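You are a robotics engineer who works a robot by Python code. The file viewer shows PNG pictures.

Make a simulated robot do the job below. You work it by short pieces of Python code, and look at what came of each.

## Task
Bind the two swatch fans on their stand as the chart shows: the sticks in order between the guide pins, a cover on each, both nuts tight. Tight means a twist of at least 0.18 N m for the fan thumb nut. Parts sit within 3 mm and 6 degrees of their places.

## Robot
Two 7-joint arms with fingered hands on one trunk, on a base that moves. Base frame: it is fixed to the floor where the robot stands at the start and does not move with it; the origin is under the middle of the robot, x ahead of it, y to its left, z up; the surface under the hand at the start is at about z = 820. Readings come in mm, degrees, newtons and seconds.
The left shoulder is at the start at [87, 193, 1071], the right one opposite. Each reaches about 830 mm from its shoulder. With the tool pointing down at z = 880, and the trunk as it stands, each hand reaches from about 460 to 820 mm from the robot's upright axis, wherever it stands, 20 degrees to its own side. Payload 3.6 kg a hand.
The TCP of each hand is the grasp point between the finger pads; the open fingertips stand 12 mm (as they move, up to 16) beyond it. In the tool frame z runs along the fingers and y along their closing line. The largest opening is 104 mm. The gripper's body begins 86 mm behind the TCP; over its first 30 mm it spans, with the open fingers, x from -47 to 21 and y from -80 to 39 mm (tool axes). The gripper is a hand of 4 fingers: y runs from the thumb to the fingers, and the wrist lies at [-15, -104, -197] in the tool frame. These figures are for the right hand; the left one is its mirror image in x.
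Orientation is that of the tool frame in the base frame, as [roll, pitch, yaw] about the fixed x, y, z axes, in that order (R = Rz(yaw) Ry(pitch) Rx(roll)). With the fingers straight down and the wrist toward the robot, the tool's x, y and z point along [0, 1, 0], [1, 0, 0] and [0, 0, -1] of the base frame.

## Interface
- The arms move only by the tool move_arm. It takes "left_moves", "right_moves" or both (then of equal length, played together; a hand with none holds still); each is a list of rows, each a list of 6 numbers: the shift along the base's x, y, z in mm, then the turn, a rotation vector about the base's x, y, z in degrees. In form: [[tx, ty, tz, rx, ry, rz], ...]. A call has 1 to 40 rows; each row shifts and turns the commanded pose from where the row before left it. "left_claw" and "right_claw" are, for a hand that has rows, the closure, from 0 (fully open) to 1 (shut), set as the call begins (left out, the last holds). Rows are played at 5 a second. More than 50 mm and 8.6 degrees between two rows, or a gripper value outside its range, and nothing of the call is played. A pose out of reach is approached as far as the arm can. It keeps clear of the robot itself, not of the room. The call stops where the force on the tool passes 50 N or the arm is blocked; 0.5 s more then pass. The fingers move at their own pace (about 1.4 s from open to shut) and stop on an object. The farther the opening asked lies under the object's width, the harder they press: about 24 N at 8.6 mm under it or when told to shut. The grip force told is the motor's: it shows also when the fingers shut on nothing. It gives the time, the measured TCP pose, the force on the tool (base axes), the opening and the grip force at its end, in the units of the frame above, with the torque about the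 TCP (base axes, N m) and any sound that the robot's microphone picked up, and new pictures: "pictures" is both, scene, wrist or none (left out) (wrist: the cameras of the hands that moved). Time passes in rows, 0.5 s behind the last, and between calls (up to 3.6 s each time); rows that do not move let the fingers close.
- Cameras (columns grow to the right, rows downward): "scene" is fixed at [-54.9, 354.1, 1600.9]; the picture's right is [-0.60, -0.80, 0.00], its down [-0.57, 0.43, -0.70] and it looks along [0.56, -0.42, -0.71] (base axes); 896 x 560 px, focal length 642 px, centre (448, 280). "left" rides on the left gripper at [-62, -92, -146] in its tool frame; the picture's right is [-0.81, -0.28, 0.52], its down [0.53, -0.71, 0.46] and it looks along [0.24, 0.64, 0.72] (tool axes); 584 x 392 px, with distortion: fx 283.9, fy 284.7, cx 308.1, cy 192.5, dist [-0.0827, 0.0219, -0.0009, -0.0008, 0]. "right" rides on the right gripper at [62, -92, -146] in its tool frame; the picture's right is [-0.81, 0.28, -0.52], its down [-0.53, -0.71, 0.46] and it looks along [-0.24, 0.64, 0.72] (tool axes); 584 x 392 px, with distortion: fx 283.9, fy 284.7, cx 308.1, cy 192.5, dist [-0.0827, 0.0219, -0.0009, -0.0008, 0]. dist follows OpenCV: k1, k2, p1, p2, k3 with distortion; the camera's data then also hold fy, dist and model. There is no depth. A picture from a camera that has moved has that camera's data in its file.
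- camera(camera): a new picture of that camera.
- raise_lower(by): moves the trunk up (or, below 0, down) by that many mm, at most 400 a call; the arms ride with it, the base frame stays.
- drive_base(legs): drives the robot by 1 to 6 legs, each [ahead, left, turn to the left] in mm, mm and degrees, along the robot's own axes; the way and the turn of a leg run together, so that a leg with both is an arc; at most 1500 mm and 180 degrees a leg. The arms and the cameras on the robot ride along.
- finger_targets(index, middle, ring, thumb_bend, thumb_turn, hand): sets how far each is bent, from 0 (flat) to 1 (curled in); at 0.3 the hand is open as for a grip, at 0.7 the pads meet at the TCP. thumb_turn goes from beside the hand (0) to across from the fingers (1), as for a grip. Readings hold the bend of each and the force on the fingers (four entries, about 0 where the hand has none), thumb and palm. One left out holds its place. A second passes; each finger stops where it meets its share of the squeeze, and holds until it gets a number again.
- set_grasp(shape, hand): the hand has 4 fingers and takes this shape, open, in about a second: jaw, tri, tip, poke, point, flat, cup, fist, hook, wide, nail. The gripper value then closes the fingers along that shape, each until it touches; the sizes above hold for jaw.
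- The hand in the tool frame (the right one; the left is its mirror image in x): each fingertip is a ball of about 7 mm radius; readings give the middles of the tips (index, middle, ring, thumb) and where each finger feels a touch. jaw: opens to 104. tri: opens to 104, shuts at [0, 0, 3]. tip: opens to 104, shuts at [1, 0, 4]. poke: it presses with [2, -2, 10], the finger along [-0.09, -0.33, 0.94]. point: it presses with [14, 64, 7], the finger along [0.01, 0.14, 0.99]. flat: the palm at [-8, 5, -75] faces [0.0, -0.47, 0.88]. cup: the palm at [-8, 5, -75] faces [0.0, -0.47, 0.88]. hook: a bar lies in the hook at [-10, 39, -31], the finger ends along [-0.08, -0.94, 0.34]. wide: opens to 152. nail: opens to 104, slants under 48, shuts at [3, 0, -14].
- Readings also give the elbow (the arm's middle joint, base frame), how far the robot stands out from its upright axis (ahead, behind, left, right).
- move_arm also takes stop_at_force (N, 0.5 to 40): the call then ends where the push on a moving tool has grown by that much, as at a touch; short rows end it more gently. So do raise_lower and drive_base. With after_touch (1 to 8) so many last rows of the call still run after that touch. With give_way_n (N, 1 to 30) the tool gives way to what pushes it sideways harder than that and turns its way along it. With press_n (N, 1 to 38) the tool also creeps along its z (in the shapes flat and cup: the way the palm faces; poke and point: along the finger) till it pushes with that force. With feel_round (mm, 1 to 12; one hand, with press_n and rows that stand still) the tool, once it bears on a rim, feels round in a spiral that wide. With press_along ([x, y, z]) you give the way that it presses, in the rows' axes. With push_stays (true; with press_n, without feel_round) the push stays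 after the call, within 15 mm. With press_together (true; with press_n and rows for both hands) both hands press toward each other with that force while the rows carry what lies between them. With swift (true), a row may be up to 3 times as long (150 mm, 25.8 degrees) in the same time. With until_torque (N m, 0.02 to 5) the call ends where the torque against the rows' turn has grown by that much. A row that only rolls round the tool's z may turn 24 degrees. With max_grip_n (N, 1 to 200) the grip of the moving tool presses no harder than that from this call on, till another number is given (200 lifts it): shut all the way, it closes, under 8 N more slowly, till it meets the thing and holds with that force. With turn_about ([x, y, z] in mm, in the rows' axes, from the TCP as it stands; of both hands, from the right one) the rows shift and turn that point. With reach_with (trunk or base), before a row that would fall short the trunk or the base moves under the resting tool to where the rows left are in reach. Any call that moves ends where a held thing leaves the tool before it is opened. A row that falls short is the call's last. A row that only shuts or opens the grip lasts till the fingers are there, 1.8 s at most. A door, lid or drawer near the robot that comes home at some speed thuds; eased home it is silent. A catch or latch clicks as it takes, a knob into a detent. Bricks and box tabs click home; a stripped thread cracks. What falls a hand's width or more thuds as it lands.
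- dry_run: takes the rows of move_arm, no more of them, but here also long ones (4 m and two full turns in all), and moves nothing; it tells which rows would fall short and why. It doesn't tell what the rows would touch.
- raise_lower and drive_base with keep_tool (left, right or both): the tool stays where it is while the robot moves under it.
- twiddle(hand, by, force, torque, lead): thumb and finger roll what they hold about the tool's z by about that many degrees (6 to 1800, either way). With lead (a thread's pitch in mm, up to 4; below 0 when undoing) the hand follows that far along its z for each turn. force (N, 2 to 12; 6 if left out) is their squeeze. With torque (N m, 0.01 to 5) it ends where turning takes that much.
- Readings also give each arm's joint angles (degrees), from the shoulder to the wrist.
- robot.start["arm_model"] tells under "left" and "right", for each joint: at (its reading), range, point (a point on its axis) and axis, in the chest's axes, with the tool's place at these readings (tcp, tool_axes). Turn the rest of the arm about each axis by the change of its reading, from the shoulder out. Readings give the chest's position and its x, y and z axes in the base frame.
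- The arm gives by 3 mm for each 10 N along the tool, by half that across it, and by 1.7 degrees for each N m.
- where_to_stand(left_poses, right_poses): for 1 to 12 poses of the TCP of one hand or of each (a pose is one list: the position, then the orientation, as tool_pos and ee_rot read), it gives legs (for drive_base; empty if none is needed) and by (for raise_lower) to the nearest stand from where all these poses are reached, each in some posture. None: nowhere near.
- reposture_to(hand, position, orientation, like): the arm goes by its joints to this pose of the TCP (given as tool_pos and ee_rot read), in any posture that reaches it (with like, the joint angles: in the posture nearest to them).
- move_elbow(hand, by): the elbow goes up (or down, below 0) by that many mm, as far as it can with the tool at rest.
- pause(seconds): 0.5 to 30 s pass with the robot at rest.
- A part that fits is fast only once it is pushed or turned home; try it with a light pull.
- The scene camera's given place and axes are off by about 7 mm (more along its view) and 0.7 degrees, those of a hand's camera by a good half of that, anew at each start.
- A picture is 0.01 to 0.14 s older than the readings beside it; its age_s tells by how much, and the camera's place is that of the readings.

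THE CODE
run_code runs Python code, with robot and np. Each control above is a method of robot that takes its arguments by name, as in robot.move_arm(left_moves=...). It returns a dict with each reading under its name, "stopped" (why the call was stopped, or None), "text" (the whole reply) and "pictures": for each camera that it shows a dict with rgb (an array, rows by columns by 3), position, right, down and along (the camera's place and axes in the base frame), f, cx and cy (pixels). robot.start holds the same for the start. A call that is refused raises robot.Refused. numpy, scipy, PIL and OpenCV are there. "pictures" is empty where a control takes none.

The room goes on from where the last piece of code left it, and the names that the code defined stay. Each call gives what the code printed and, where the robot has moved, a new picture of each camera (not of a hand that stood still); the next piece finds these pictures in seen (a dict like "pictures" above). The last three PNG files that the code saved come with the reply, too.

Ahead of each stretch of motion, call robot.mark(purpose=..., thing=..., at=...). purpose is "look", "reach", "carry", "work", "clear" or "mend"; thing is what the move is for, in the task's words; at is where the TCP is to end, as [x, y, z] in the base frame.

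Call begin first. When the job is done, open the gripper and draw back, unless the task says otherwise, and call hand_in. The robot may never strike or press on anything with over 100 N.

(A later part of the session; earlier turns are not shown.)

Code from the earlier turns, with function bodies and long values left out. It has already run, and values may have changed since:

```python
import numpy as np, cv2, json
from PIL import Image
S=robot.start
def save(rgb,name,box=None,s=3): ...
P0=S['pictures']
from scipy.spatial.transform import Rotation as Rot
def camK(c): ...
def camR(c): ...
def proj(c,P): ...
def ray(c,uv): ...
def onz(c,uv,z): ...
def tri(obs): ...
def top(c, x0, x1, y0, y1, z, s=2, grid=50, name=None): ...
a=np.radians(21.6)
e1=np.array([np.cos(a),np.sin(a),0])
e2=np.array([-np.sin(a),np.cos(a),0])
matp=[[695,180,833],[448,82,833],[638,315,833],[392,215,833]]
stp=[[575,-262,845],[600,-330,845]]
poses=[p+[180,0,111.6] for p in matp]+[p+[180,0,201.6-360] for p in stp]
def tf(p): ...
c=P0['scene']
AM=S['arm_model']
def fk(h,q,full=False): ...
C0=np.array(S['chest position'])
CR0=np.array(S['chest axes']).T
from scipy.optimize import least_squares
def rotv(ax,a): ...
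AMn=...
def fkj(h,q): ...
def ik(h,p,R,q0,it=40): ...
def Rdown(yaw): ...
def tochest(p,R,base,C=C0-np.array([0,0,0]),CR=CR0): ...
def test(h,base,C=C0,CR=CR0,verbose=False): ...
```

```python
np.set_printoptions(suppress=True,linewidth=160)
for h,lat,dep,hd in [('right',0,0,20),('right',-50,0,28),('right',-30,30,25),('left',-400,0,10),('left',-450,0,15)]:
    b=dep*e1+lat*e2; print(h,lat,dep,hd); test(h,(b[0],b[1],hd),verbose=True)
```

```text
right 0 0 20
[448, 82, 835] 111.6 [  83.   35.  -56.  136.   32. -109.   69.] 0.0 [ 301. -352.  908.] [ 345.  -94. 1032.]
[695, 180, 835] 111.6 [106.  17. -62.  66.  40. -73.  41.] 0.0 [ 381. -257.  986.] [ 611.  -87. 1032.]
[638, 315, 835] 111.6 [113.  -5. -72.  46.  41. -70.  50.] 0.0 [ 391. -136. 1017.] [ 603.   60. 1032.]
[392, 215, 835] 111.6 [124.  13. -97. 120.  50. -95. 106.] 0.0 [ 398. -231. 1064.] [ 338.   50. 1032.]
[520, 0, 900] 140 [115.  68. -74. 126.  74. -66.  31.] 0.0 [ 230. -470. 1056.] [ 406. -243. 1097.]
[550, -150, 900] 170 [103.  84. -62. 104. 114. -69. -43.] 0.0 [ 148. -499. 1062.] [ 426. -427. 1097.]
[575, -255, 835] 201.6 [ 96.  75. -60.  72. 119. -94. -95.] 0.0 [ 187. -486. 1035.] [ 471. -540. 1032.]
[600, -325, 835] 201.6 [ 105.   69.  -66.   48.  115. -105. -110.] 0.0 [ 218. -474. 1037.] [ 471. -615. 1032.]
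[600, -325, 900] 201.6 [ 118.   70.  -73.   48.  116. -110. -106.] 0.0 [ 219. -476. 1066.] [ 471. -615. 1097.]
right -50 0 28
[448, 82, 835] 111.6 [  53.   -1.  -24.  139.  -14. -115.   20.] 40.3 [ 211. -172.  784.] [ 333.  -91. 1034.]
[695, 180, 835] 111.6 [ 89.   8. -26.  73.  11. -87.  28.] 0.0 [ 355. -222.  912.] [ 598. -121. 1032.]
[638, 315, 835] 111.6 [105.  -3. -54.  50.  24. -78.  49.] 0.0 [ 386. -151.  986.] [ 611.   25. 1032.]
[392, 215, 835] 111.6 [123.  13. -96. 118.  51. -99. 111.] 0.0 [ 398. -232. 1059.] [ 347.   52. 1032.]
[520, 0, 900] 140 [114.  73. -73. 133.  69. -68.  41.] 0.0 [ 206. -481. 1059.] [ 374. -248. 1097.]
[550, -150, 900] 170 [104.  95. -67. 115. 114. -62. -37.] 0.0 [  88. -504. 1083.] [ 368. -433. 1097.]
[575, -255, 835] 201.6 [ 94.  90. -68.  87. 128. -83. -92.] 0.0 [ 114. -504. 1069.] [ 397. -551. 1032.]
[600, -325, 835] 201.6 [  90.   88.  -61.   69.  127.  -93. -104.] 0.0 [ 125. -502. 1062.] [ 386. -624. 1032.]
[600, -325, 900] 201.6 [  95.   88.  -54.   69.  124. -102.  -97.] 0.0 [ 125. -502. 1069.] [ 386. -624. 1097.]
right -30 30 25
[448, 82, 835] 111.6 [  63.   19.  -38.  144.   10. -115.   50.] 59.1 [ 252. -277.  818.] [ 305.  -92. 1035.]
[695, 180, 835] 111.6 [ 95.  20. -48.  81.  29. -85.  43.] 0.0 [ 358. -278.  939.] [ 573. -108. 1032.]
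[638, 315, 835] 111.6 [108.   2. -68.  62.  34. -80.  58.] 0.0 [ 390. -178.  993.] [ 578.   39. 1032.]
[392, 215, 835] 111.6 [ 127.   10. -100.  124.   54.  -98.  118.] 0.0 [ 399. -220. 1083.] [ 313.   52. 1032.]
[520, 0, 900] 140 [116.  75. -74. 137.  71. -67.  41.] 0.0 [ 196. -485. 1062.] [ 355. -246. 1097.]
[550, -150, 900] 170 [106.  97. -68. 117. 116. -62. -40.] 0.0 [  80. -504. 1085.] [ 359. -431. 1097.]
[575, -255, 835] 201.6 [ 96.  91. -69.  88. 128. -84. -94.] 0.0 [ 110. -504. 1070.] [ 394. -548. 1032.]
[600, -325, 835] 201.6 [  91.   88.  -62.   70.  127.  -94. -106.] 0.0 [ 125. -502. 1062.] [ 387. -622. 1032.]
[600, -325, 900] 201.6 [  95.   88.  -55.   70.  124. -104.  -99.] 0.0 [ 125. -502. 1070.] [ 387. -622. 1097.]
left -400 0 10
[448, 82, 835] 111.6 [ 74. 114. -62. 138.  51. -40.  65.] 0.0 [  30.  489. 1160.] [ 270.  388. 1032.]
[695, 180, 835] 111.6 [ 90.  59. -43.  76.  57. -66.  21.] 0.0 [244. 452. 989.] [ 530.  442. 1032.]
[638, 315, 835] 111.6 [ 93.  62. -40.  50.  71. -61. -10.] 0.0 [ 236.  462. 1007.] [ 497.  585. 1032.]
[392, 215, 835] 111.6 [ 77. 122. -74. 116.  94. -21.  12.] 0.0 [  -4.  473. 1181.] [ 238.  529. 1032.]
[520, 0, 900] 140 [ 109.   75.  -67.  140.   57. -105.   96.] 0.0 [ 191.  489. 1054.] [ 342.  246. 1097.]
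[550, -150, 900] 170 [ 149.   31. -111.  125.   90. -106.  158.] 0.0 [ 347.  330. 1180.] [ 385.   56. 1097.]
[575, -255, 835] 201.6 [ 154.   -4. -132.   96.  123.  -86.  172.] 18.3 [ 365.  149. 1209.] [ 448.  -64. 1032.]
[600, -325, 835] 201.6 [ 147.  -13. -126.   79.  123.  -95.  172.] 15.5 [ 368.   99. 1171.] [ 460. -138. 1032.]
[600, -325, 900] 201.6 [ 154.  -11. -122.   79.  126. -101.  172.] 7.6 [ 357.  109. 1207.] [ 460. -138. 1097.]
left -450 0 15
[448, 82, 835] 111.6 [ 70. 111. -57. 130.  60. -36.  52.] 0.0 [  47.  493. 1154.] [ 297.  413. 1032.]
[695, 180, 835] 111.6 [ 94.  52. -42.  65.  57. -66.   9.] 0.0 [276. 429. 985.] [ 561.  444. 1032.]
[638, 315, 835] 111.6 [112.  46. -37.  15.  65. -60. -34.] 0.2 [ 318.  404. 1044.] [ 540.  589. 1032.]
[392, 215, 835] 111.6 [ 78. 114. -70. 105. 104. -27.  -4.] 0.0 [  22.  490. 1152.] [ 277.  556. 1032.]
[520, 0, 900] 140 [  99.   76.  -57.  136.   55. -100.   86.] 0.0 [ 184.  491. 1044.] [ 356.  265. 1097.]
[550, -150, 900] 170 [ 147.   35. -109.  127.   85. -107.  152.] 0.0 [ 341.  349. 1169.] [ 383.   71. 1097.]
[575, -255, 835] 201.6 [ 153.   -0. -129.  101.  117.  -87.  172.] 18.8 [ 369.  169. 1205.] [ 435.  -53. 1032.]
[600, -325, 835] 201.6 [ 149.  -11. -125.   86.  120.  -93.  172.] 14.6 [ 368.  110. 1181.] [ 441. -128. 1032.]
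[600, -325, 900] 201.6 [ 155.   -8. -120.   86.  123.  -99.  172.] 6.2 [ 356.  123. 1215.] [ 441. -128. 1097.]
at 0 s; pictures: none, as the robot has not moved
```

```python
LOG=[]
def show(r,h='right'):
    print('t',r['t'],'stop',r['stopped'],'pos',r[h+'_tool_pos'],'rot',r[h+'_ee_rot'],'F',r[h+'_ft_force'],'T',r[h+'_wrist_torque'],'w',r[h+'_width'],'gf',r[h+'_grasp_force'],'ff',r[h+'_finger forces'])
    print('  tips',r[h+'_fingertips'],'bend',r[h+'_bend'],'q',r[h+'_joint angles'])
robot.mark(purpose='reach',thing='stick 1 MILK',at=[660,175,835])
r=robot.set_grasp(shape='tip',hand='right'); show(r); print(r['text'])
```

```text
t 0.9 stop None pos [445.7, -188.9, 1119.8] rot [-180.0, -0.1, 90.1] F [0.0, 0.0, 0.0] T [-0.01, -0.03, 0.02] w 103.2 gf 0.0 ff [0.0, 0.0, 0.0, 0.0, 0.0, 0.0]
  tips [[1.2, 58.4, 2.9], [-9.2, -3.8, -42.2], [-24.2, -6.0, -49.7], [0.0, -58.7, 1.9]] bend [0.31, 0.9, 0.92, 0.3, 0.97] q [28.4, 134.0, 39.2, 119.2, 112.7, -65.4, 53.9]
t: 0.9
left_tool_pos: [491.0, 312.5, 1087.9]
left_ee_rot: [180.0, 0.0, 90.0]
left_ft_force: [-0.3, 0.8, -0.6]
left_wrist_torque: [0.0, -0.01, -0.02]
left_width: 103.5
left_grasp_force: 0.0
left_shape: jaw
left_bend: [0.3, 0.3, 0.3, 0.3, 0.97]
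left_finger forces: [0.1, 0.0, 0.0, 0.0, 0.0, 0.0]
left_fingertips: [[-6.1, 57.8, 3.1], [11.1, 58.9, 4.1], [28.2, 60.5, 0.2], [-0.1, -59.1, 2.3]]
left_joint angles: [109.7, 57.4, -24.0, 110.0, 71.0, -115.2, 33.1]
left_elbow: [267.3, 446.7, 1052.0]
right_tool_pos: [445.7, -188.9, 1119.8]
right_ee_rot: [-180.0, -0.1, 90.1]
right_ft_force: [0.0, 0.0, 0.0]
right_wrist_torque: [-0.01, -0.03, 0.02]
right_width: 103.2
right_grasp_force: 0.0
right_shape: tip
right_bend: [0.31, 0.9, 0.92, 0.3, 0.97]
right_finger forces: [0.0, 0.0, 0.0, 0.0, 0.0, 0.0]
right_fingertips: [[1.2, 58.4, 2.9], [-9.2, -3.8, -42.2], [-24.2, -6.0, -49.7], [0.0, -58.7, 1.9]]
right_joint angles: [28.4, 134.0, 39.2, 119.2, 112.7, -65.4, 53.9]
right_elbow: [131.5, -406.0, 1296.8]
trunk travel left (down, up): [-300.0, 236.0]
robot x, y, heading: [0.1, -2.1, -0.1]
stands out: [567.0, 284.0, 527.0, 481.0]
chest position: [70.5, 1.3, 1082.3]
chest axes: [[0.8266, 0.0, -0.5628], [0.0, 1.0, 0.0], [0.5628, 0.0, 0.8266]]
at 1 s; pictures: scene
```

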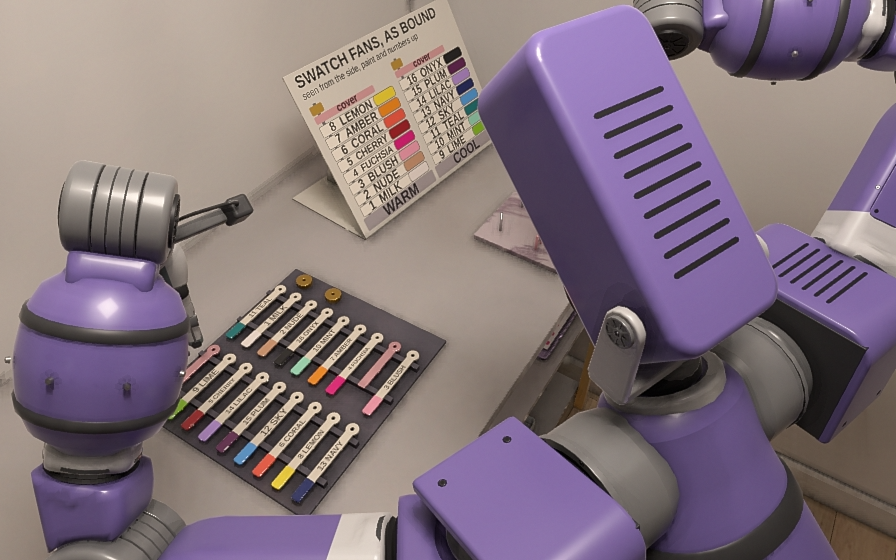

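```python
def W(d,l,z): return d*e1+l*e2+np.array([0,0,z])
def pose(r,h='right'): return np.array(r[h+'_tool_pos'],float),Rot.from_euler('xyz',r[h+'_ee_rot'],degrees=True).as_matrix()
def rows_to(p0,R0,targets):
    rows=[]
    for p,R in targets:
        rows.append(list(p-p0)+list(Rot.from_matrix(R@R0.T).as_rotvec(degrees=True))); p0,R0=p,R
    return [[float(x) for x in r] for r in rows]
for uv in [(280.2,289.2),(413,355.5),(213.8,349.6),(352.3,429),(304,280.5),(333,294.5)]:
    print(tf(onz(P0['scene'],uv,833)))
rlast=r
def tryb(dep,lat,hd,seq):
    b=W(dep,lat,0); Rb=rotv([0,0,1],np.radians(hd))
    T=[(Rb.T@(W(*s[:3])-b),Rb.T@Rdown(s[3])) for s in seq]
    p0,R0=pose(rlast)
    return robot.dry_run(right_moves=rows_to(p0,R0,T))
seq=[(680,-87,900,111.6),(680,-87,835,111.6),(680,-87,900,111.6),(425,-440,910,201.6),(425,-440,840,201.6),(425,-440,910,201.6),(447,-87,900,111.6),(447,-87,835,111.6),(447,-87,900,111.6),(425,-512,910,201.6),(425,-512,840,201.6),(425,-512,910,201.6),(712,54,880,111.6),(712,54,835,111.6),(712,54,880,111.6),(447,54,880,111.6),(447,54,835,111.6)]
d=tryb(0,0,21.6,seq); print(d.keys()); print(d['text'])
```

```text
[ 703.8 -134.5  833. ]
[ 438.6 -134.5  833. ]
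[703.1  14.7 833. ]
[438.9  14.6 833. ]
[ 683.5 -170.8  833. ]
[ 621.4 -170.9  833. ]
dict_keys(['stopped', 'text', 'right hand would fall short', 'right fingertips at the last pose, as now bent (base frame)', 'pictures'])
right hand would fall short: row 1, 2, 3, 13, 14, 15, 16, 17 (row 1: joint 2 at its end (1 is at the shoulder); short by 43.0 mm and 0.0 degrees; another posture of the arm reaches the last pose; with reach_with the robot looks for a place from which the rows are in reach)
right fingertips at the last pose, as now bent (base frame): [[505.0, 54.0, 832.0], [443.0, 44.0, 878.0], [440.0, 28.0, 885.0], [388.0, 53.0, 833.0]]
at 1 s; pictures: scene
```

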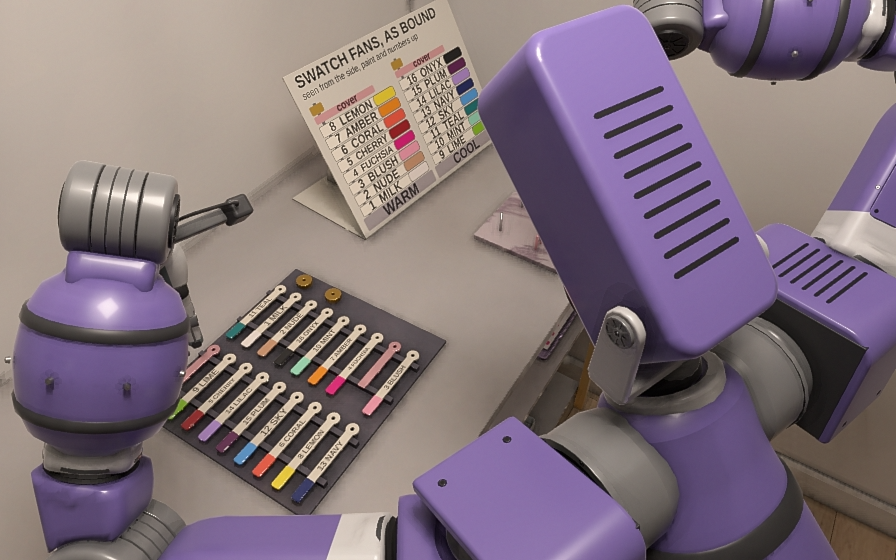

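```python
pre=[(425,-440,910,201.6),(425,-440,840,201.6),(425,-440,910,201.6)]
for tgt in [(672,-95),(440,-95),(672,55),(704,55),(440,55),(570,55)]:
    d=tryb(0,0,21.6,pre+[tgt+(890,111.6),tgt+(835,111.6)]); print(tgt,d['right hand would fall short'])
```

```text
(672, -95) row 4, 5 (row 4: joint 2 at its end (1 is at the shoulder); short by 15.0 mm and 3.0 degrees; another posture of the arm reaches the last pose; with reach_with the robot looks for a place from which the rows are in reach)
Traceback (most recent call last):
  File "code9", line 4, in <module>
    d=tryb(0,0,21.6,pre+[tgt+(890,111.6),tgt+(835,111.6)]); print(tgt,d['right hand would fall short'])
                                                                      ~^^^^^^^^^^^^^^^^^^^^^^^^^^^^^^^
KeyError: 'right hand would fall short'
at 1 s; pictures: scene
```

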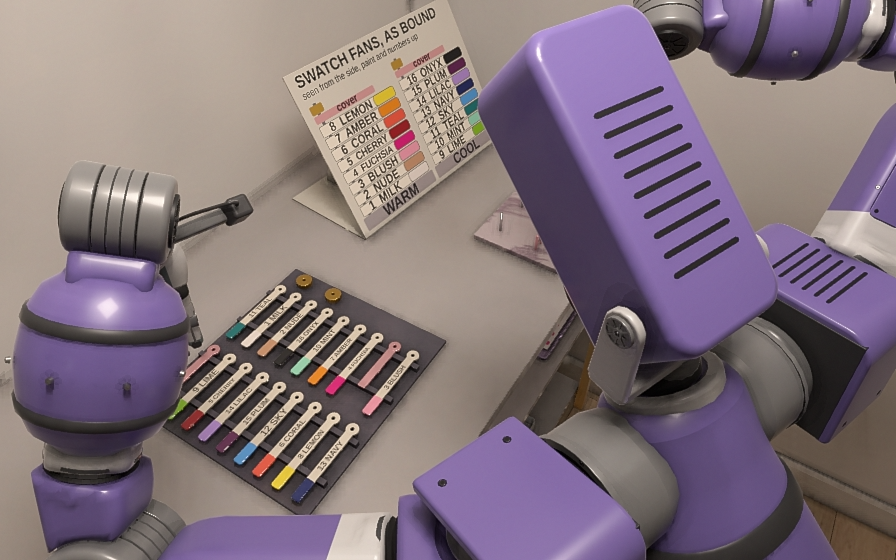

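```python
def test2(dep,lat,hd,seq,q=None,v=True):
    b=W(dep,lat,0); base=(b[0],b[1],hd); h='right'
    if q is None: q=np.array([106,17,-62,66,40,-73,41.])
    out=[]
    for s in seq:
        pc,Rc=tochest(W(*s[:3]),Rdown(s[3]),base); q,e,P=ik(h,pc,Rc,q); out.append(q)
        if v: print(s,np.round(q),round(e,1),np.round(CR0@P[3]+C0))
    return out
seq=[(650,-95,930,111.6),(672,-95,835,111.6),(704,55,835,111.6),(704,55,880,111.6),(440,55,835,111.6),(440,-95,835,111.6),(440,-95,890,111.6),(440,-250,910,150),(425,-440,900,201.6),(425,-440,835,201.6),(425,-512,835,201.6),(425,-512,900,201.6)]
for a_ in [(0,0,15),(0,0,18),(0,25,18)]:
    print(a_); o=test2(*a_,seq)
o=test2(0,0,18,seq[:1]); qa=np.array(rlast['right_joint angles']); qb=o[0]
Rb=rotv([0,0,1],np.radians(18))
for t in np.linspace(0,1,9):
    p,R,P,J=fkj('right',qa+(qb-qa)*t); print(tf(Rb@(C0+CR0@p)),np.round((Rb@CR0@R)[:,2],2),tf(Rb@(C0+CR0@P[3])),tf(Rb@(C0+CR0@P[5])))
```

```text
(0, 0, 15)
(650, -95, 930, 111.6) [119.  20. -72.  82.  54. -82.  51.] 0.0 [ 389. -273. 1054.]
(672, -95, 835, 111.6) [111.  18. -75.  75.  47. -72.  50.] 0.0 [ 386. -260. 1006.]
(704, 55, 835, 111.6) [115. -14. -77.  37.  46. -65.  48.] 0.0 [ 381.  -91. 1031.]
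(704, 55, 880, 111.6) [120. -13. -76.  38.  50. -69.  47.] 0.0 [ 384.  -93. 1056.]
(440, 55, 835, 111.6) [124.   7. -97. 117.  50. -93. 105.] 0.0 [ 400. -200. 1065.]
(440, -95, 835, 111.6) [118.  38. -92. 134.  45. -89.  90.] 0.0 [ 349. -360. 1042.]
(440, -95, 890, 111.6) [127.  38. -89. 135.  56. -90.  90.] 0.0 [ 351. -360. 1084.]
(440, -250, 910, 150) [112.  74. -69. 125.  89. -63.   6.] 0.0 [ 200. -483. 1058.]
(425, -440, 900, 201.6) [ 111.   71.  -67.   76.  121. -100.  -87.] 0.0 [ 214. -477. 1053.]
(425, -440, 835, 201.6) [100.  70. -64.  75. 119. -93. -92.] 0.0 [ 211. -476. 1031.]
(425, -512, 835, 201.6) [ 106.   66.  -68.   54.  116. -102. -106.] 0.0 [ 235. -465. 1035.]
(425, -512, 900, 201.6) [ 118.   67.  -73.   54.  118. -108. -102.] 0.0 [ 237. -467. 1064.]
(0, 0, 18)
(650, -95, 930, 111.6) [119.  25. -72.  85.  54. -83.  53.] 0.0 [ 381. -298. 1054.]
(672, -95, 835, 111.6) [110.  23. -75.  79.  47. -73.  52.] 0.0 [ 378. -287. 1006.]
(704, 55, 835, 111.6) [114.  -7. -76.  45.  45. -68.  51.] 0.0 [ 390. -126. 1025.]
(704, 55, 880, 111.6) [119.  -7. -76.  46.  48. -72.  50.] 0.0 [ 393. -127. 1050.]
(440, 55, 835, 111.6) [124.  10. -98. 119.  51. -94. 107.] 0.0 [ 399. -219. 1067.]
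(440, -95, 835, 111.6) [118.  42. -92. 137.  45. -90.  92.] 0.0 [ 337. -378. 1041.]
(440, -95, 890, 111.6) [127.  42. -89. 137.  56. -91.  91.] 0.0 [ 338. -378. 1083.]
(440, -250, 910, 150) [112.  79. -69. 127.  90. -62.   6.] 0.0 [ 173. -493. 1063.]
(425, -440, 900, 201.6) [109.  76. -65.  77. 122. -99. -87.] 0.0 [ 188. -487. 1056.]
(425, -440, 835, 201.6) [ 97.  75. -62.  77. 120. -92. -93.] 0.0 [ 185. -487. 1036.]
(425, -512, 835, 201.6) [ 103.   71.  -65.   56.  117. -102. -106.] 0.0 [ 210. -477. 1036.]
(425, -512, 900, 201.6) [ 116.   72.  -71.   56.  118. -108. -102.] 0.0 [ 212. -479. 1063.]
(0, 25, 18)
(650, -95, 930, 111.6) [118.  28. -71.  86.  55. -83.  50.] 0.0 [ 374. -315. 1051.]
(672, -95, 835, 111.6) [109.  26. -74.  80.  47. -72.  50.] 0.0 [ 372. -304. 1004.]
(704, 55, 835, 111.6) [113.  -2. -76.  51.  44. -70.  51.] 0.0 [ 394. -153. 1020.]
(704, 55, 880, 111.6) [118.  -2. -75.  52.  48. -73.  50.] 0.0 [ 397. -154. 1045.]
(440, 55, 835, 111.6) [124.  15. -97. 123.  50. -94. 105.] 0.0 [ 396. -245. 1064.]
(440, -95, 835, 111.6) [115.  48. -90. 138.  44. -88.  87.] 0.0 [ 316. -402. 1036.]
(440, -95, 890, 111.6) [124.  48. -86. 138.  56. -90.  86.] 0.0 [ 319. -402. 1074.]
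(440, -250, 910, 150) [110.  82. -68. 124.  93. -61.  -0.] 0.0 [ 157. -497. 1065.]
(425, -440, 900, 201.6) [ 111.   75.  -66.   71.  121. -102.  -92.] 0.0 [ 194. -486. 1057.]
(425, -440, 835, 201.6) [ 99.  74. -64.  71. 120. -95. -97.] 0.0 [ 191. -485. 1037.]
(425, -512, 835, 201.6) [ 107.   68.  -68.   45.  115. -106. -113.] 0.0 [ 228. -469. 1039.]
(425, -512, 900, 201.6) [ 120.   68.  -75.   45.  116. -112. -108.] 0.0 [ 229. -471. 1068.]
(650, -95, 930, 111.6) [119.  25. -72.  85.  54. -83.  53.] 0.0 [ 381. -298. 1054.]
[ 433.3 -216.3 1119.8] [-0. -0. -1.] [ 107.3 -410.5 1297.5] [ 328.4 -224.7 1317.2]
[ 445.5 -323.2 1134.2] [ 0.06  0.17 -0.98] [  68.4 -459.4 1241.2] [ 317.8 -333.8 1317.6]
[ 451.6 -403.  1104.9] [ 0.08  0.32 -0.94] [  55.9 -492.9 1170.6] [ 314.2 -421.8 1280.3]
[ 471.  -437.4 1046.1] [ 0.05  0.44 -0.9 ] [  73.5 -508.5 1098.6] [ 334.  -472.3 1219.5]
[ 508.7 -420.3  982.3] [-0.03  0.5  -0.86] [ 118.5 -505.  1038.6] [ 380.8 -475.2 1157.4]
[ 556.1 -359.1  934. ] [-0.13  0.49 -0.86] [ 182.3 -482.4 1001.5] [ 443.7 -429.6 1114.2]
[ 599.5 -271.4  910.5] [-0.2  0.4 -0.9] [ 252.7 -442.2  992.8] [ 503.2 -343.2 1099.2]
[ 630.6 -178.   910.5] [-0.17  0.22 -0.96] [ 316.3 -387.2 1012.2] [ 540.2 -230.7 1108.2]
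[650. -95. 930.] [ 0. -0. -1.] [ 361.7 -321.2 1053.6] [ 545.6 -110.  1127.3]
at 1 s; pictures: none, as the robot has not moved
```

```python
PICS=[]  # (tag, camera name, picture dict, tool pos, tool R)
for k in ('right','left'):
    PICS.append(dict(tag='start',cam=k,c=P0[k],p=pose(S,k)[0],R=pose(S,k)[1]))
def snap(tag,cam='right'):
    global rlast
    r=robot.camera(camera=cam); c=r['pictures'][cam]
    h=cam if cam!='scene' else 'right'
    if h+'_tool_pos' in r: p,R=pose(r,h)
    else: p,R=pose(rlast,h)
    PICS.append(dict(tag=tag,cam=cam,c=c,p=p,R=R,r={k:v for k,v in r.items() if k!='pictures'})); return PICS[-1]
robot.mark(purpose='reach',thing='stick 1 MILK',at=[660,175,835])
r=robot.drive_base(legs=[[0,0,17]]); rlast=r; show(r); print(r['robot x, y, heading'],r['chest position'],r['left_tool_pos'])
a_=snap('turned'); print(a_['r'].keys()); b_=snap('turned','left')
```

```text
t 2.4 stop None pos [481.4, -51.2, 1119.3] rot [-179.9, 0.0, 107.0] F [1.0, -0.1, 0.5] T [0.01, 0.02, -0.04] w 103.9 gf 0.0 ff [0.1, 0.1, 0.0, 0.1, 0.0, 0.0]
  tips [[-0.1, 57.9, 2.5], [-9.1, -4.4, -47.9], [-24.5, -6.5, -54.5], [-0.4, -59.7, 2.0]] bend [0.3, 0.93, 0.95, 0.3, 0.97] q [28.4, 134.0, 39.2, 119.2, 112.7, -65.4, 53.8]
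[2.8, 1.6, 17.0] [66.9, 20.7, 1081.7] [378.5, 441.8, 1088.4]
dict_keys(['stopped', 'text', 'taken'])
at 2 s; pictures: scene, right, left
```

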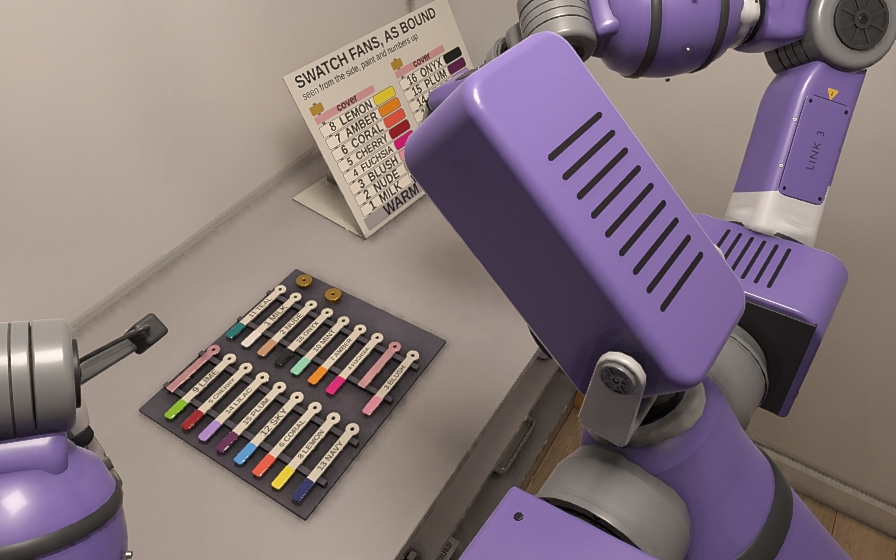

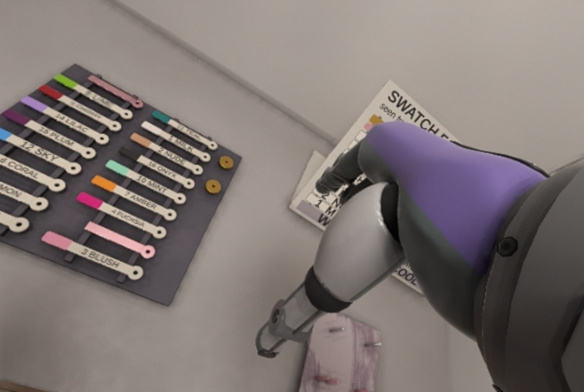

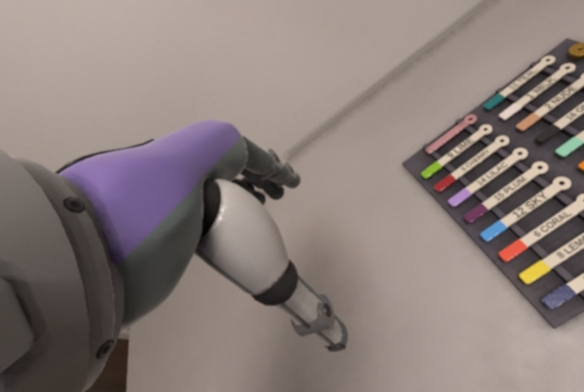

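```python
o=test2(0,0,17,[(600,-95,960,111.6)])
tp=W(600,-95,960)
r=robot.reposture_to(hand='right',position=[float(x) for x in tp],orientation=[180,0,111.6],like=[float(x) for x in o[0]]); rlast=r; show(r); print(r['right_elbow'],r['chest position'])
a_=snap('approach1')
```

```text
(600, -95, 960, 111.6) [125.  29. -76.  97.  60. -87.  60.] 0.0 [ 373. -318. 1084.]
t 6.2 stop None pos [593.4, 133.5, 959.3] rot [179.9, 0.0, 111.7] F [-0.1, 0.2, -0.1] T [0.01, 0.0, -0.04] w 104.0 gf 0.1 ff [0.1, 0.0, 0.0, 0.1, 0.0, 0.1]
  tips [[-0.1, 57.9, 2.5], [-9.1, -4.4, -47.9], [-24.5, -6.5, -54.5], [-0.4, -59.7, 2.0]] bend [0.3, 0.93, 0.95, 0.3, 0.97] q [122.8, 28.0, -71.8, 96.8, 57.9, -89.3, 59.0]
[449.7, -189.8, 1068.5] [67.0, 20.4, 1080.7]
at 6 s; pictures: scene, right
```

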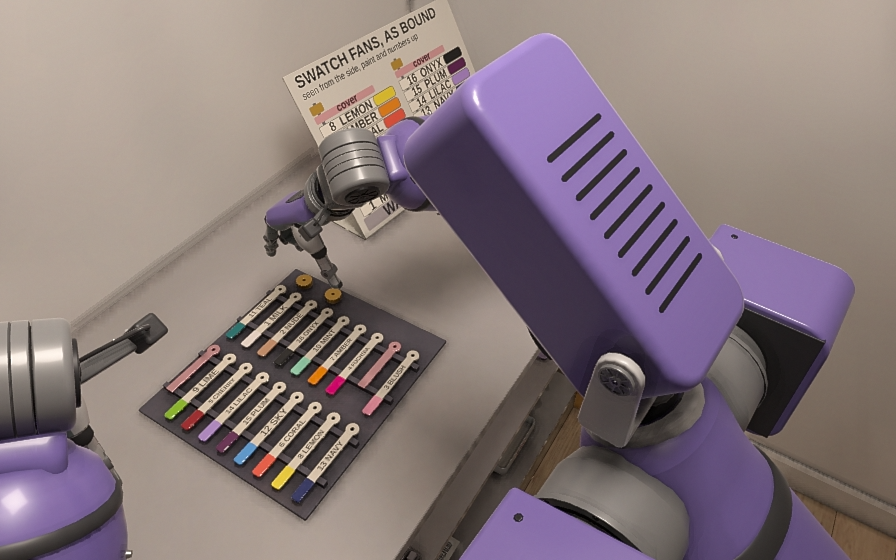

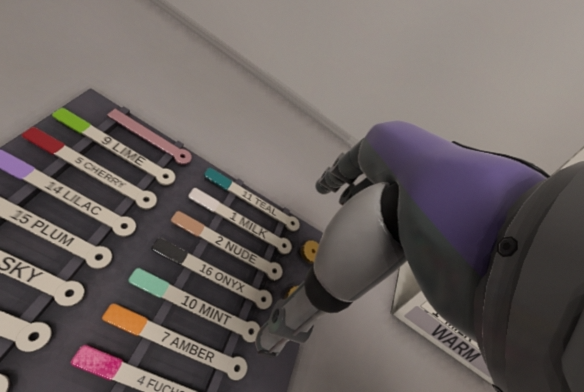

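```python
PICS.append(dict(tag='turned',cam='scene',c=seen['scene'],p=None,R=None))
colR=['11','1','2','16','10','7','4','cR','3']; colL=['cL','9','5','14','15','12','6','8','13']
HOLE={}
for i,n in enumerate(colR): HOLE[n]=W(703.8-33.15*i,-126,833)
for i,n in enumerate(colL): HOLE[n]=W(703.8-33.15*i,22,833)
def patch(c,P,half=20,s=5,ax=None,ay=None,interp=cv2.INTER_CUBIC):
    # up = ax (default e1), left = ay (default e2)
    ax=e1 if ax is None else ax; ay=e2 if ay is None else ay
    hx,hy=(half,half) if np.isscalar(half) else half
    gx=hx-(np.arange(int(2*hx*s))+.5)/s; gy=hy-(np.arange(int(2*hy*s))+.5)/s
    G=P+gx[:,None,None]*ax+gy[None,:,None]*ay
    uv=proj(c,G).astype(np.float32)
    return cv2.remap(c['rgb'],uv[...,0],uv[...,1],interp),G,uv
def findhole(c,P,search=14):
    s=4; im,G,uv=patch(c,P,search+12,s); g=im[...,0].astype(np.float32)
    t=(np.arange(24*s)+.5)/s-12; rr=np.hypot(*np.meshgrid(t,t))
    T=cv2.GaussianBlur(((rr>3)&(rr<9.8)).astype(np.float32),(0,0),s*.8)
    m=cv2.matchTemplate(g,T,cv2.TM_CCOEFF_NORMED); _,sc,_,loc=cv2.minMaxLoc(m)
    q=np.array([loc[1],loc[0]])+12*s-.5
    I,J=np.mgrid[:g.shape[0],:g.shape[1]]
    for _ in range(5):
        d=np.hypot(I-q[0],J-q[1])/s; bg=np.median(g[(d>5)&(d<7)]); w=np.clip(bg*.9-g,0,None)*(d<5.2)
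        if w.sum()==0: return None,0
        q=np.array([(w*I).sum(),(w*J).sum()])/w.sum()
    Pq=G[0,0]-(q[0]/s)*e1-(q[1]/s)*e2
    return proj(c,Pq),sc
OBS=[]
for ip,pc in enumerate(PICS):
    c=pc['c']; out=[]
    for n,P in HOLE.items():
        u=proj(c,P); H,Wd=c['rgb'].shape[:2]
        if not(8<u[0]<Wd-8 and 8<u[1]<H-8): continue
        uv,sc=findhole(c,P)
        if sc>0.55: OBS.append((ip,n,uv)); out.append((n,round(sc,2),list(tf(onz(c,uv,833))[:2])))
    print(pc['tag'],pc['cam'],[(a,b,float(c_[0]),float(c_[1])) for a,b,c_ in out])
```

```text
start right [('11', 0.81, 700.9, -121.4), ('1', 0.86, 668.4, -121.8), ('2', 0.86, 636.1, -122.3), ('16', 0.86, 603.8, -122.8), ('10', 0.86, 571.6, -123.2), ('7', 0.86, 539.6, -123.6), ('4', 0.85, 507.4, -124.2), ('cR', 0.86, 475.1, -124.7), ('3', 0.85, 443.1, -125.2)]
start left [('11', 0.84, 703.7, -121.5), ('1', 0.84, 671.7, -122.0), ('2', 0.85, 639.2, -122.5), ('16', 0.84, 606.9, -123.0), ('10', 0.85, 574.7, -123.4), ('7', 0.85, 542.4, -123.9), ('4', 0.85, 510.1, -124.4), ('cL', 0.82, 700.9, 24.6), ('9', 0.84, 668.9, 24.0), ('5', 0.85, 636.8, 23.8), ('14', 0.85, 604.5, 23.1), ('15', 0.86, 572.3, 22.7), ('12', 0.85, 540.0, 22.2), ('6', 0.85, 507.9, 21.7), ('8', 0.85, 475.7, 21.2), ('13', 0.84, 443.5, 20.8)]
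turned right [('11', 0.82, 699.8, -121.1), ('1', 0.85, 667.7, -121.5), ('2', 0.86, 635.4, -121.8), ('16', 0.85, 603.4, -122.1), ('10', 0.85, 571.1, -122.5), ('7', 0.86, 539.2, -122.8), ('4', 0.85, 507.1, -123.1), ('cR', 0.84, 474.7, -123.7), ('3', 0.84, 442.7, -124.0), ('cL', 0.79, 698.8, 24.3), ('9', 0.86, 666.3, 24.0), ('5', 0.85, 634.2, 23.5), ('14', 0.85, 602.2, 23.4), ('15', 0.86, 569.9, 22.8), ('12', 0.86, 537.7, 22.4), ('6', 0.86, 505.6, 22.0), ('8', 0.85, 473.4, 21.5), ('13', 0.84, 441.3, 21.2)]
turned left [('11', 0.83, 705.4, -120.9), ('1', 0.84, 672.9, -121.3), ('cL', 0.84, 702.4, 26.2), ('9', 0.85, 670.4, 25.5), ('5', 0.85, 638.1, 25.0), ('14', 0.85, 605.8, 24.6), ('15', 0.85, 573.4, 24.1), ('12', 0.86, 541.1, 23.8)]
approach1 right [('11', 0.81, 697.1, -119.1), ('1', 0.83, 665.1, -119.6), ('2', 0.83, 632.9, -119.9), ('16', 0.82, 601.0, -120.2), ('10', 0.76, 569.1, -120.5), ('7', 0.82, 537.1, -120.9), ('cL', 0.82, 695.6, 25.6), ('9', 0.85, 663.6, 25.2), ('5', 0.84, 631.5, 24.8), ('14', 0.83, 599.5, 24.4), ('15', 0.83, 567.4, 24.0), ('12', 0.81, 535.6, 23.6), ('6', 0.81, 503.6, 23.2)]
turned scene [('11', 0.8, 705.1, -134.9), ('1', 0.84, 672.1, -134.8), ('2', 0.84, 638.8, -135.1), ('16', 0.85, 605.7, -135.0), ('10', 0.85, 572.5, -135.0), ('7', 0.86, 539.3, -134.8), ('4', 0.87, 506.3, -134.9), ('cR', 0.87, 473.0, -134.7), ('3', 0.86, 440.1, -134.8), ('cL', 0.83, 704.7, 14.6), ('9', 0.87, 671.6, 14.6), ('5', 0.87, 638.4, 14.6), ('14', 0.86, 605.3, 14.6), ('15', 0.87, 572.1, 14.6), ('12', 0.87, 539.0, 14.5), ('6', 0.86, 505.8, 14.5), ('8', 0.86, 472.9, 14.5), ('13', 0.86, 439.9, 14.4)]
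at 6 s; pictures: none, as the robot has not moved
```

```python
def corr(c,d,w=None):
    R=camR(c); c2=dict(c)
    pos=c['position']+R.T@d[:3]; R2=Rot.from_rotvec(np.radians(d[3:6])).as_matrix()@R
    if w is not None:
        pos=pos+w[:3]; R2=R2@Rot.from_rotvec(np.radians(w[3:6])).as_matrix().T
    c2['position']=pos; c2['right'],c2['down'],c2['along']=R2; return c2
CAL={k:np.zeros(6) for k in ('right','left','scene')}
def ba(OBS,PT0,sig=0.25,psig=(0.4,0.06),flat=None):
    names=sorted({o[1] for o in OBS}); ips=sorted({o[0] for o in OBS})
    cams=['right','left','scene']
    x0=np.r_[np.concatenate([CAL[k] for k in cams]),np.zeros(6*len(ips)),np.concatenate([PT0[n] for n in names])]
    grp={ip:([names.index(o[1]) for o in OBS if o[0]==ip],np.array([o[2] for o in OBS if o[0]==ip])) for ip in ips}
    def f(x):
        cal=x[:18].reshape(3,6); w=x[18:18+6*len(ips)].reshape(-1,6); P=x[18+6*len(ips):].reshape(-1,3); res=[]
        for k,ip in enumerate(ips):
            pc=PICS[ip]; c=corr(pc['c'],cal[cams.index(pc['cam'])],w[k])
            res.append(((proj(c,P[grp[ip][0]])-grp[ip][1])/sig).ravel())
        res.append((cal[:2]/np.r_[[2.5]*3,[.3]*3]).ravel()); res.append(cal[2]/np.r_[[6]*3,[.6]*3])
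        res.append((w/np.r_[[psig[0]]*3,[psig[1]]*3]).ravel())
        if flat:
            z=P[[names.index(n) for n in flat if n in names],2]; res.append((z-z.mean())/0.2)
        return np.concatenate(res)
    s=least_squares(f,x0,loss='soft_l1',f_scale=2); x=s.x
    cov=np.linalg.inv(s.jac.T@s.jac); sd=np.sqrt(np.diag(cov))
    P=x[18+6*len(ips):].reshape(-1,3)
    return dict(cal=dict(zip(cams,x[:18].reshape(3,6))),calsd=sd[:18].reshape(3,6),w=dict(zip(ips,x[18:18+6*len(ips)].reshape(-1,6))),P=dict(zip(names,P)),Psd=dict(zip(names,sd[18+6*len(ips):].reshape(-1,3))),rms=np.sqrt(np.mean((s.fun[:2*len(OBS)]*sig)**2)))
B=ba(OBS,HOLE,flat=list(HOLE))
print(B['rms']); print({k:np.round(v,2) for k,v in B['cal'].items()}); print(np.round(B['calsd'],2))
for ip,w in B['w'].items(): print(ip,np.round(w,2))
for n in colR+colL: print(n,tf(B['P'][n]),np.round(B['Psd'][n],2))
CAL.update(B['cal']); HOLE.update(B['P'])
def cc(pc): return corr(pc['c'],CAL[pc['cam']])
im,_,_=patch(cc(PICS[4]),W(630,-30,HOLE['1'][2]),(100,170),4); Image.fromarray(im).save('a.png')
```

```text
0.04951381083454335
{'right': array([ 1.28, -1.26, -0.94,  0.12,  0.27,  0.3 ]), 'left': array([ 2.46,  1.29, -2.44,  0.29, -0.02, -0.18]), 'scene': array([-4.73,  4.57, 17.28,  0.25,  0.28,  0.75])}
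[[1.78 1.73 1.86 0.13 0.13 0.13]
 [1.84 1.72 1.81 0.15 0.17 0.14]
 [2.69 2.82 2.37 0.15 0.18 0.14]]
0 [-0.15 -0.01 -0.01 -0.    0.03 -0.01]
1 [ 0.06  0.1   0.02  0.02 -0.01  0.01]
2 [-0.17 -0.02  0.05 -0.    0.01  0.05]
3 [-0.09 -0.18 -0.02 -0.02  0.02 -0.01]
4 [ 0.34  0.1   0.01  0.01 -0.03 -0.02]
5 [ 0.03  0.01 -0.04 -0.    0.    0.01]
11 [ 698.  -119.1  832.7] [2.14 2.06 2.16]
1 [ 666.  -119.7  832.7] [2.07 2.   2.16]
2 [ 633.8 -120.2  832.7] [2.   1.95 2.16]
16 [ 601.7 -120.7  832.7] [1.94 1.9  2.16]
10 [ 569.6 -121.2  832.6] [1.88 1.85 2.16]
7 [ 537.4 -121.8  832.7] [1.83 1.8  2.16]
4 [ 505.3 -122.4  832.7] [1.79 1.76 2.16]
cR [ 473.  -122.9  832.6] [1.75 1.72 2.16]
3 [ 440.9 -123.6  832.6] [1.71 1.68 2.16]
cL [695.8  26.4 832.6] [2.03 2.   2.16]
9 [663.8  25.9 832.6] [1.95 1.94 2.16]
5 [631.6  25.4 832.6] [1.88 1.88 2.16]
14 [599.5  24.9 832.7] [1.82 1.82 2.16]
15 [567.3  24.3 832.6] [1.76 1.76 2.16]
12 [535.2  23.8 832.6] [1.71 1.71 2.16]
6 [503.   23.3 832.7] [1.66 1.66 2.16]
8 [470.9  22.7 832.6] [1.63 1.63 2.16]
13 [438.7  22.3 832.7] [1.59 1.59 2.16]
at 6 s; pictures: a.png
```

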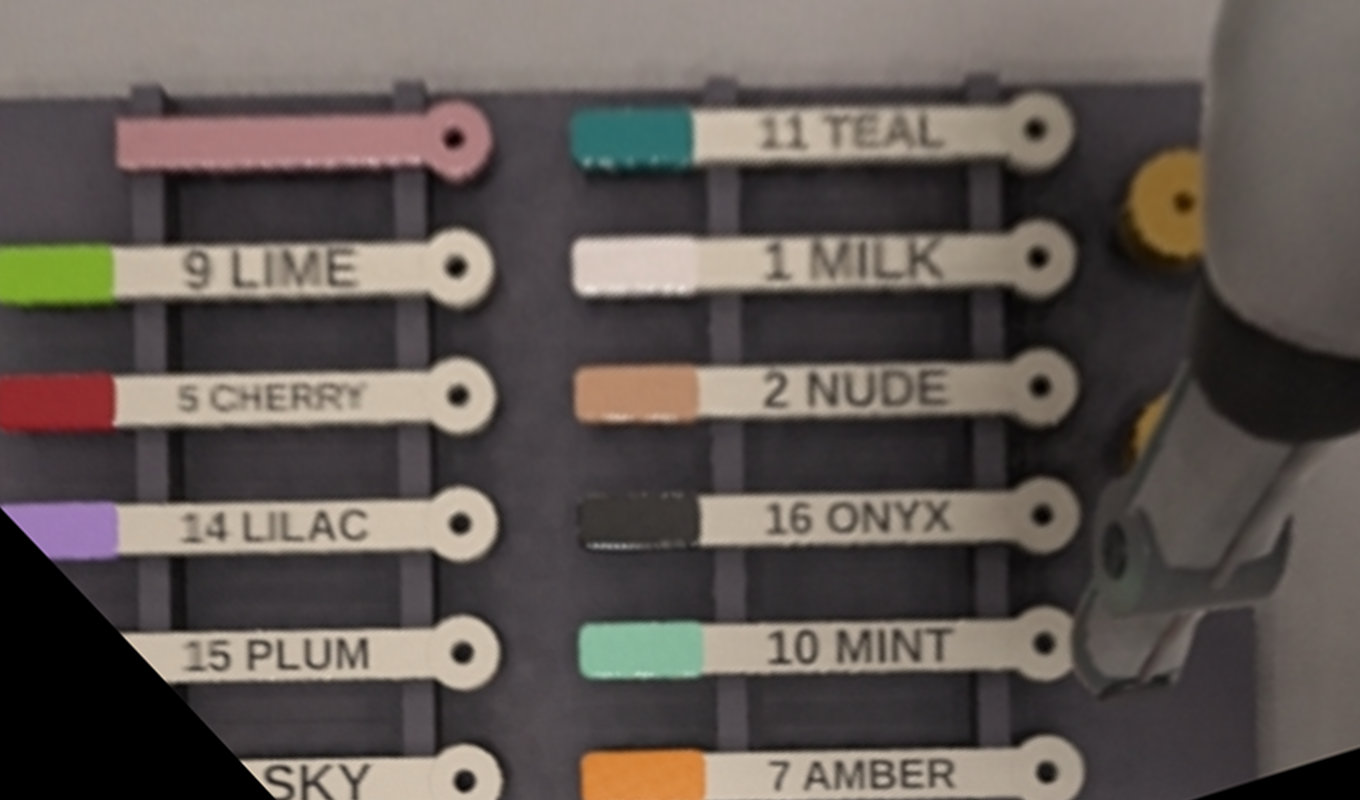

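```python
from scipy.interpolate import PchipInterpolator
am=np.radians(22.55); m1=np.array([np.cos(am),np.sin(am),0]); m2=np.array([-np.sin(am),np.cos(am),0]); UP=np.array([0,0,1.])
YM=112.55
def path_rows(p0,R0,wps,v=42,w=7.5,acc=16,blend=0.0):
    # smooth rows through waypoints [(p,R)], easing in and out
    ps=[p0]+[np.array(x[0],float) for x in wps]; Rs=[R0]+[x[1] for x in wps]
    rv=[np.zeros(3)]
    for k in range(1,len(Rs)): rv.append(Rot.from_matrix(Rs[k]@R0.T).as_rotvec(degrees=True))
    X=np.c_[np.array(ps),np.array(rv)*v/w]
    seg=lambda D: np.maximum(np.linalg.norm(D[:,:3],axis=1),np.linalg.norm(D[:,3:],axis=1))
    s=np.r_[0,np.cumsum(np.maximum(seg(np.diff(X,axis=0)),1e-6))]
    u=np.linspace(0,s[-1],400)
    Y=PchipInterpolator(s,X)(u) if len(s)>2 else X[0]+(X[1]-X[0])*(u/s[-1])[:,None]
    L=np.r_[0,np.cumsum(seg(np.diff(Y,axis=0)))]; T=L[-1]
    n=1
    while True:
        prof=np.array([min(v,acc*(i+.6),acc*(n-i-.4)) for i in range(n)])
        if prof.sum()>=T: break
        n+=1
    ls=np.cumsum(prof)/prof.sum()*T
    Z=np.stack([np.interp(ls,L,Y[:,j]) for j in range(6)],1)
    return rows_to(p0,R0,[(z[:3],Rot.from_rotvec(z[3:]*w/v,degrees=True).as_matrix()@R0) for z in Z])
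def go(wps,claw=None,v=42,w=7.5,acc=16,still=0,quiet=False,**kw):
    global rlast
    p0,R0=pose(rlast); rows=path_rows(p0,R0,wps,v,w,acc)+[[0.]*6]*still
    if claw is not None: kw['right_claw']=float(claw)
    r=robot.move_arm(right_moves=rows,**kw); rlast=r; LOG.append({k:v_ for k,v_ in r.items() if k!='pictures'})
    p,R=pose(r)
    if not quiet:
        show(r); print('  rows',len(rows),'err',np.round(p-wps[-1][0],2),np.round(Rot.from_matrix(R@wps[-1][1].T).as_rotvec(degrees=True),2),'elbow',r['right_elbow'])
    return r
GD=42
tp=HOLE['1']+GD*m2; 
robot.mark(purpose='reach',thing='stick 1 MILK',at=[float(x) for x in tp+UP*3])
r=go([(tp+UP*38,Rdown(YM))],claw=0.79,v=25,acc=10,still=1)
a_=snap('above1'); save(a_['c']['rgb'],'a.png',(180,140,440,340),5)
```

```text
t 8.2 stop None pos [646.1, 171.1, 871.1] rot [-179.8, -0.1, 112.6] F [-0.2, -0.6, 0.2] T [-0.02, 0.03, 0.03] w 22.7 gf 0.1 ff [0.0, 0.2, 0.0, 0.1, 0.0, 0.1]
  tips [[1.5, 13.3, 3.2], [-9.1, -4.4, -47.9], [-25.4, -6.8, -55.9], [-0.2, -16.0, 2.0]] bend [0.65, 0.93, 0.95, 0.61, 1.0] q [115.0, 20.1, -76.2, 78.7, 50.6, -75.4, 52.8]
  rows 8 err [-1.09 -1.58  0.44] [0.02 0.22 0.05] elbow [449.3, -149.9, 1029.0]
at 8 s; pictures: scene, right, a.png
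```

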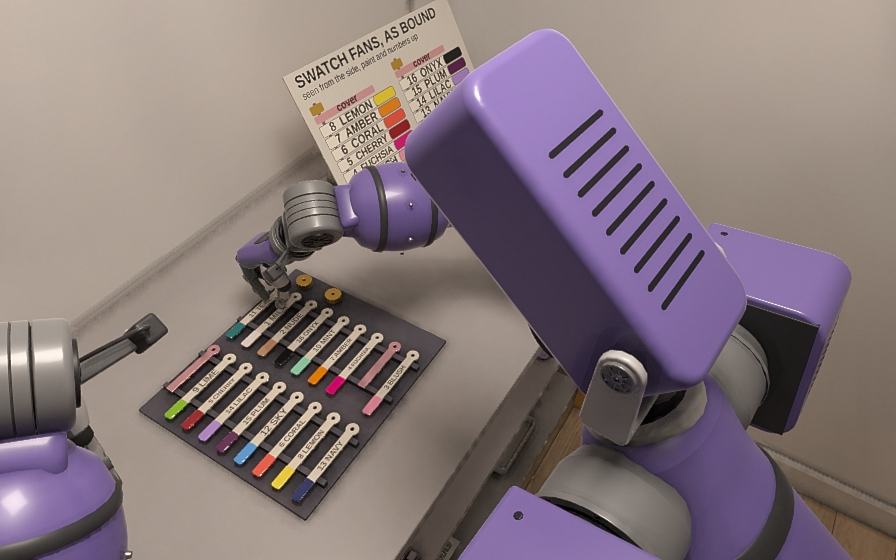

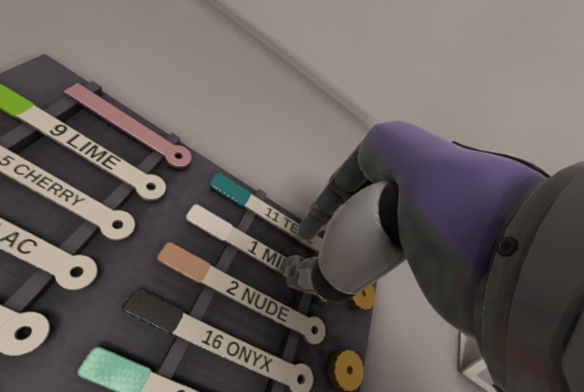

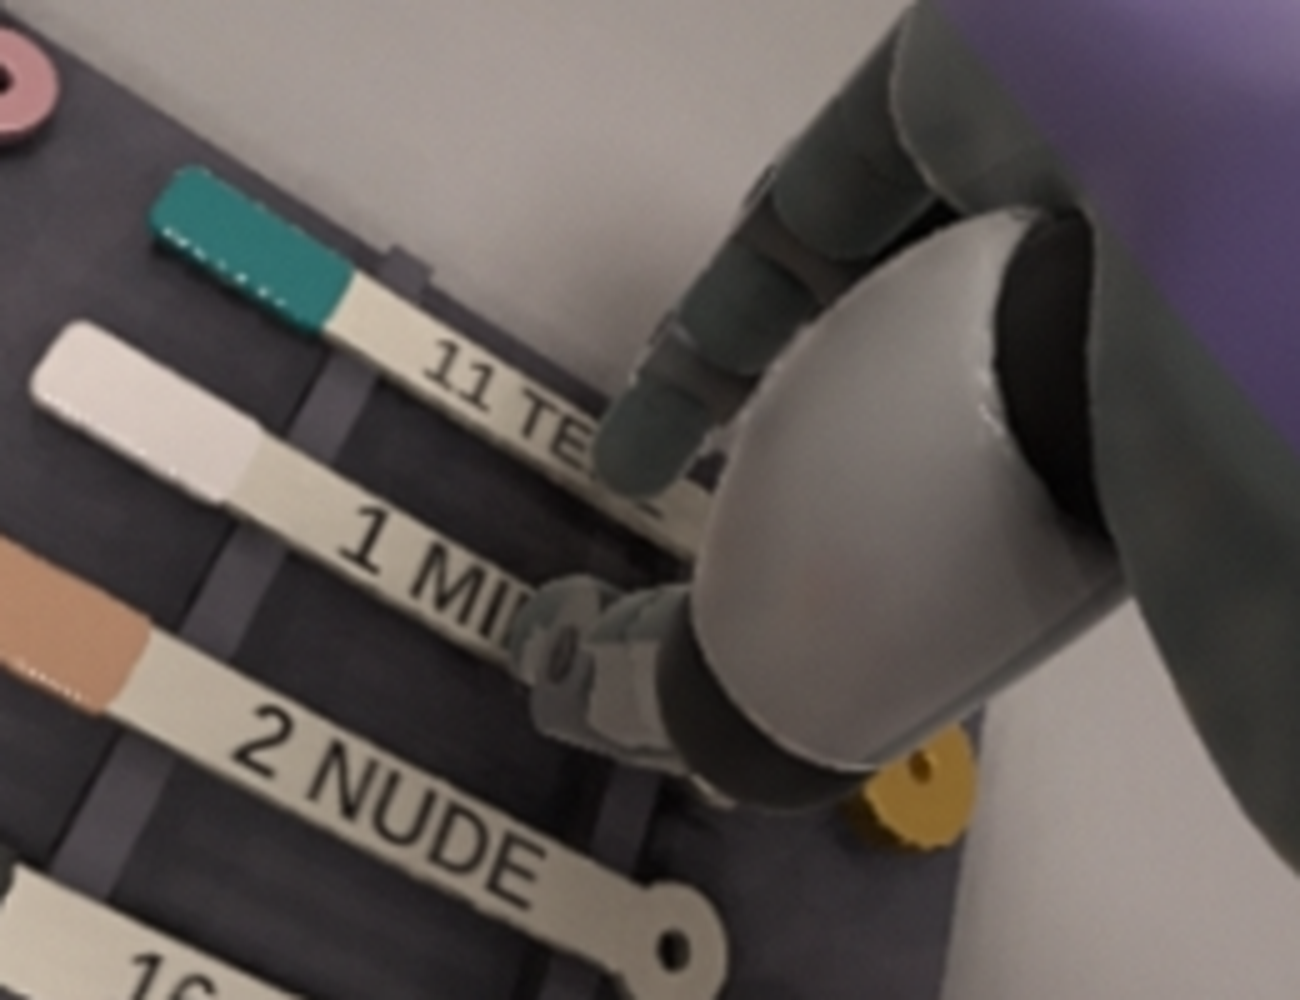

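```python
def addholes(ip,names=None,minsc=0.8):
    pc=PICS[ip]; c=cc(pc); out=[]
    for n,P in HOLE.items():
        if names is not None and n not in names: continue
        u=proj(c,P); H,Wd=c['rgb'].shape[:2]
        if not(12<u[0]<Wd-12 and 12<u[1]<H-12): continue
        uv,sc=findhole(c,P,4)
        if sc>minsc: OBS.append((ip,n,uv)); out.append((n,round(sc,2),np.round(uv-u,2).tolist()))
    print(out)
addholes(len(PICS)-1,['cL','9','5','14','15','2','16'],0.7)
save(PICS[2]['c']['rgb'],'a.png',(295,305,390,392),12)
im=[patch(cc(PICS[k]),W(420,-470,828),(110,100),3.5)[0] for k in (0,2)]
Image.fromarray(np.hstack(im)).save('b.png')
```

```text
[('2', 0.85, [2.0, 2.63]), ('16', 0.74, [2.14, 3.09]), ('cL', 0.82, [1.38, 2.11]), ('9', 0.84, [1.29, 2.45]), ('5', 0.83, [1.21, 2.93]), ('14', 0.81, [1.09, 3.71]), ('15', 0.8, [0.9, 4.55])]
at 8 s; pictures: a.png, b.png
```

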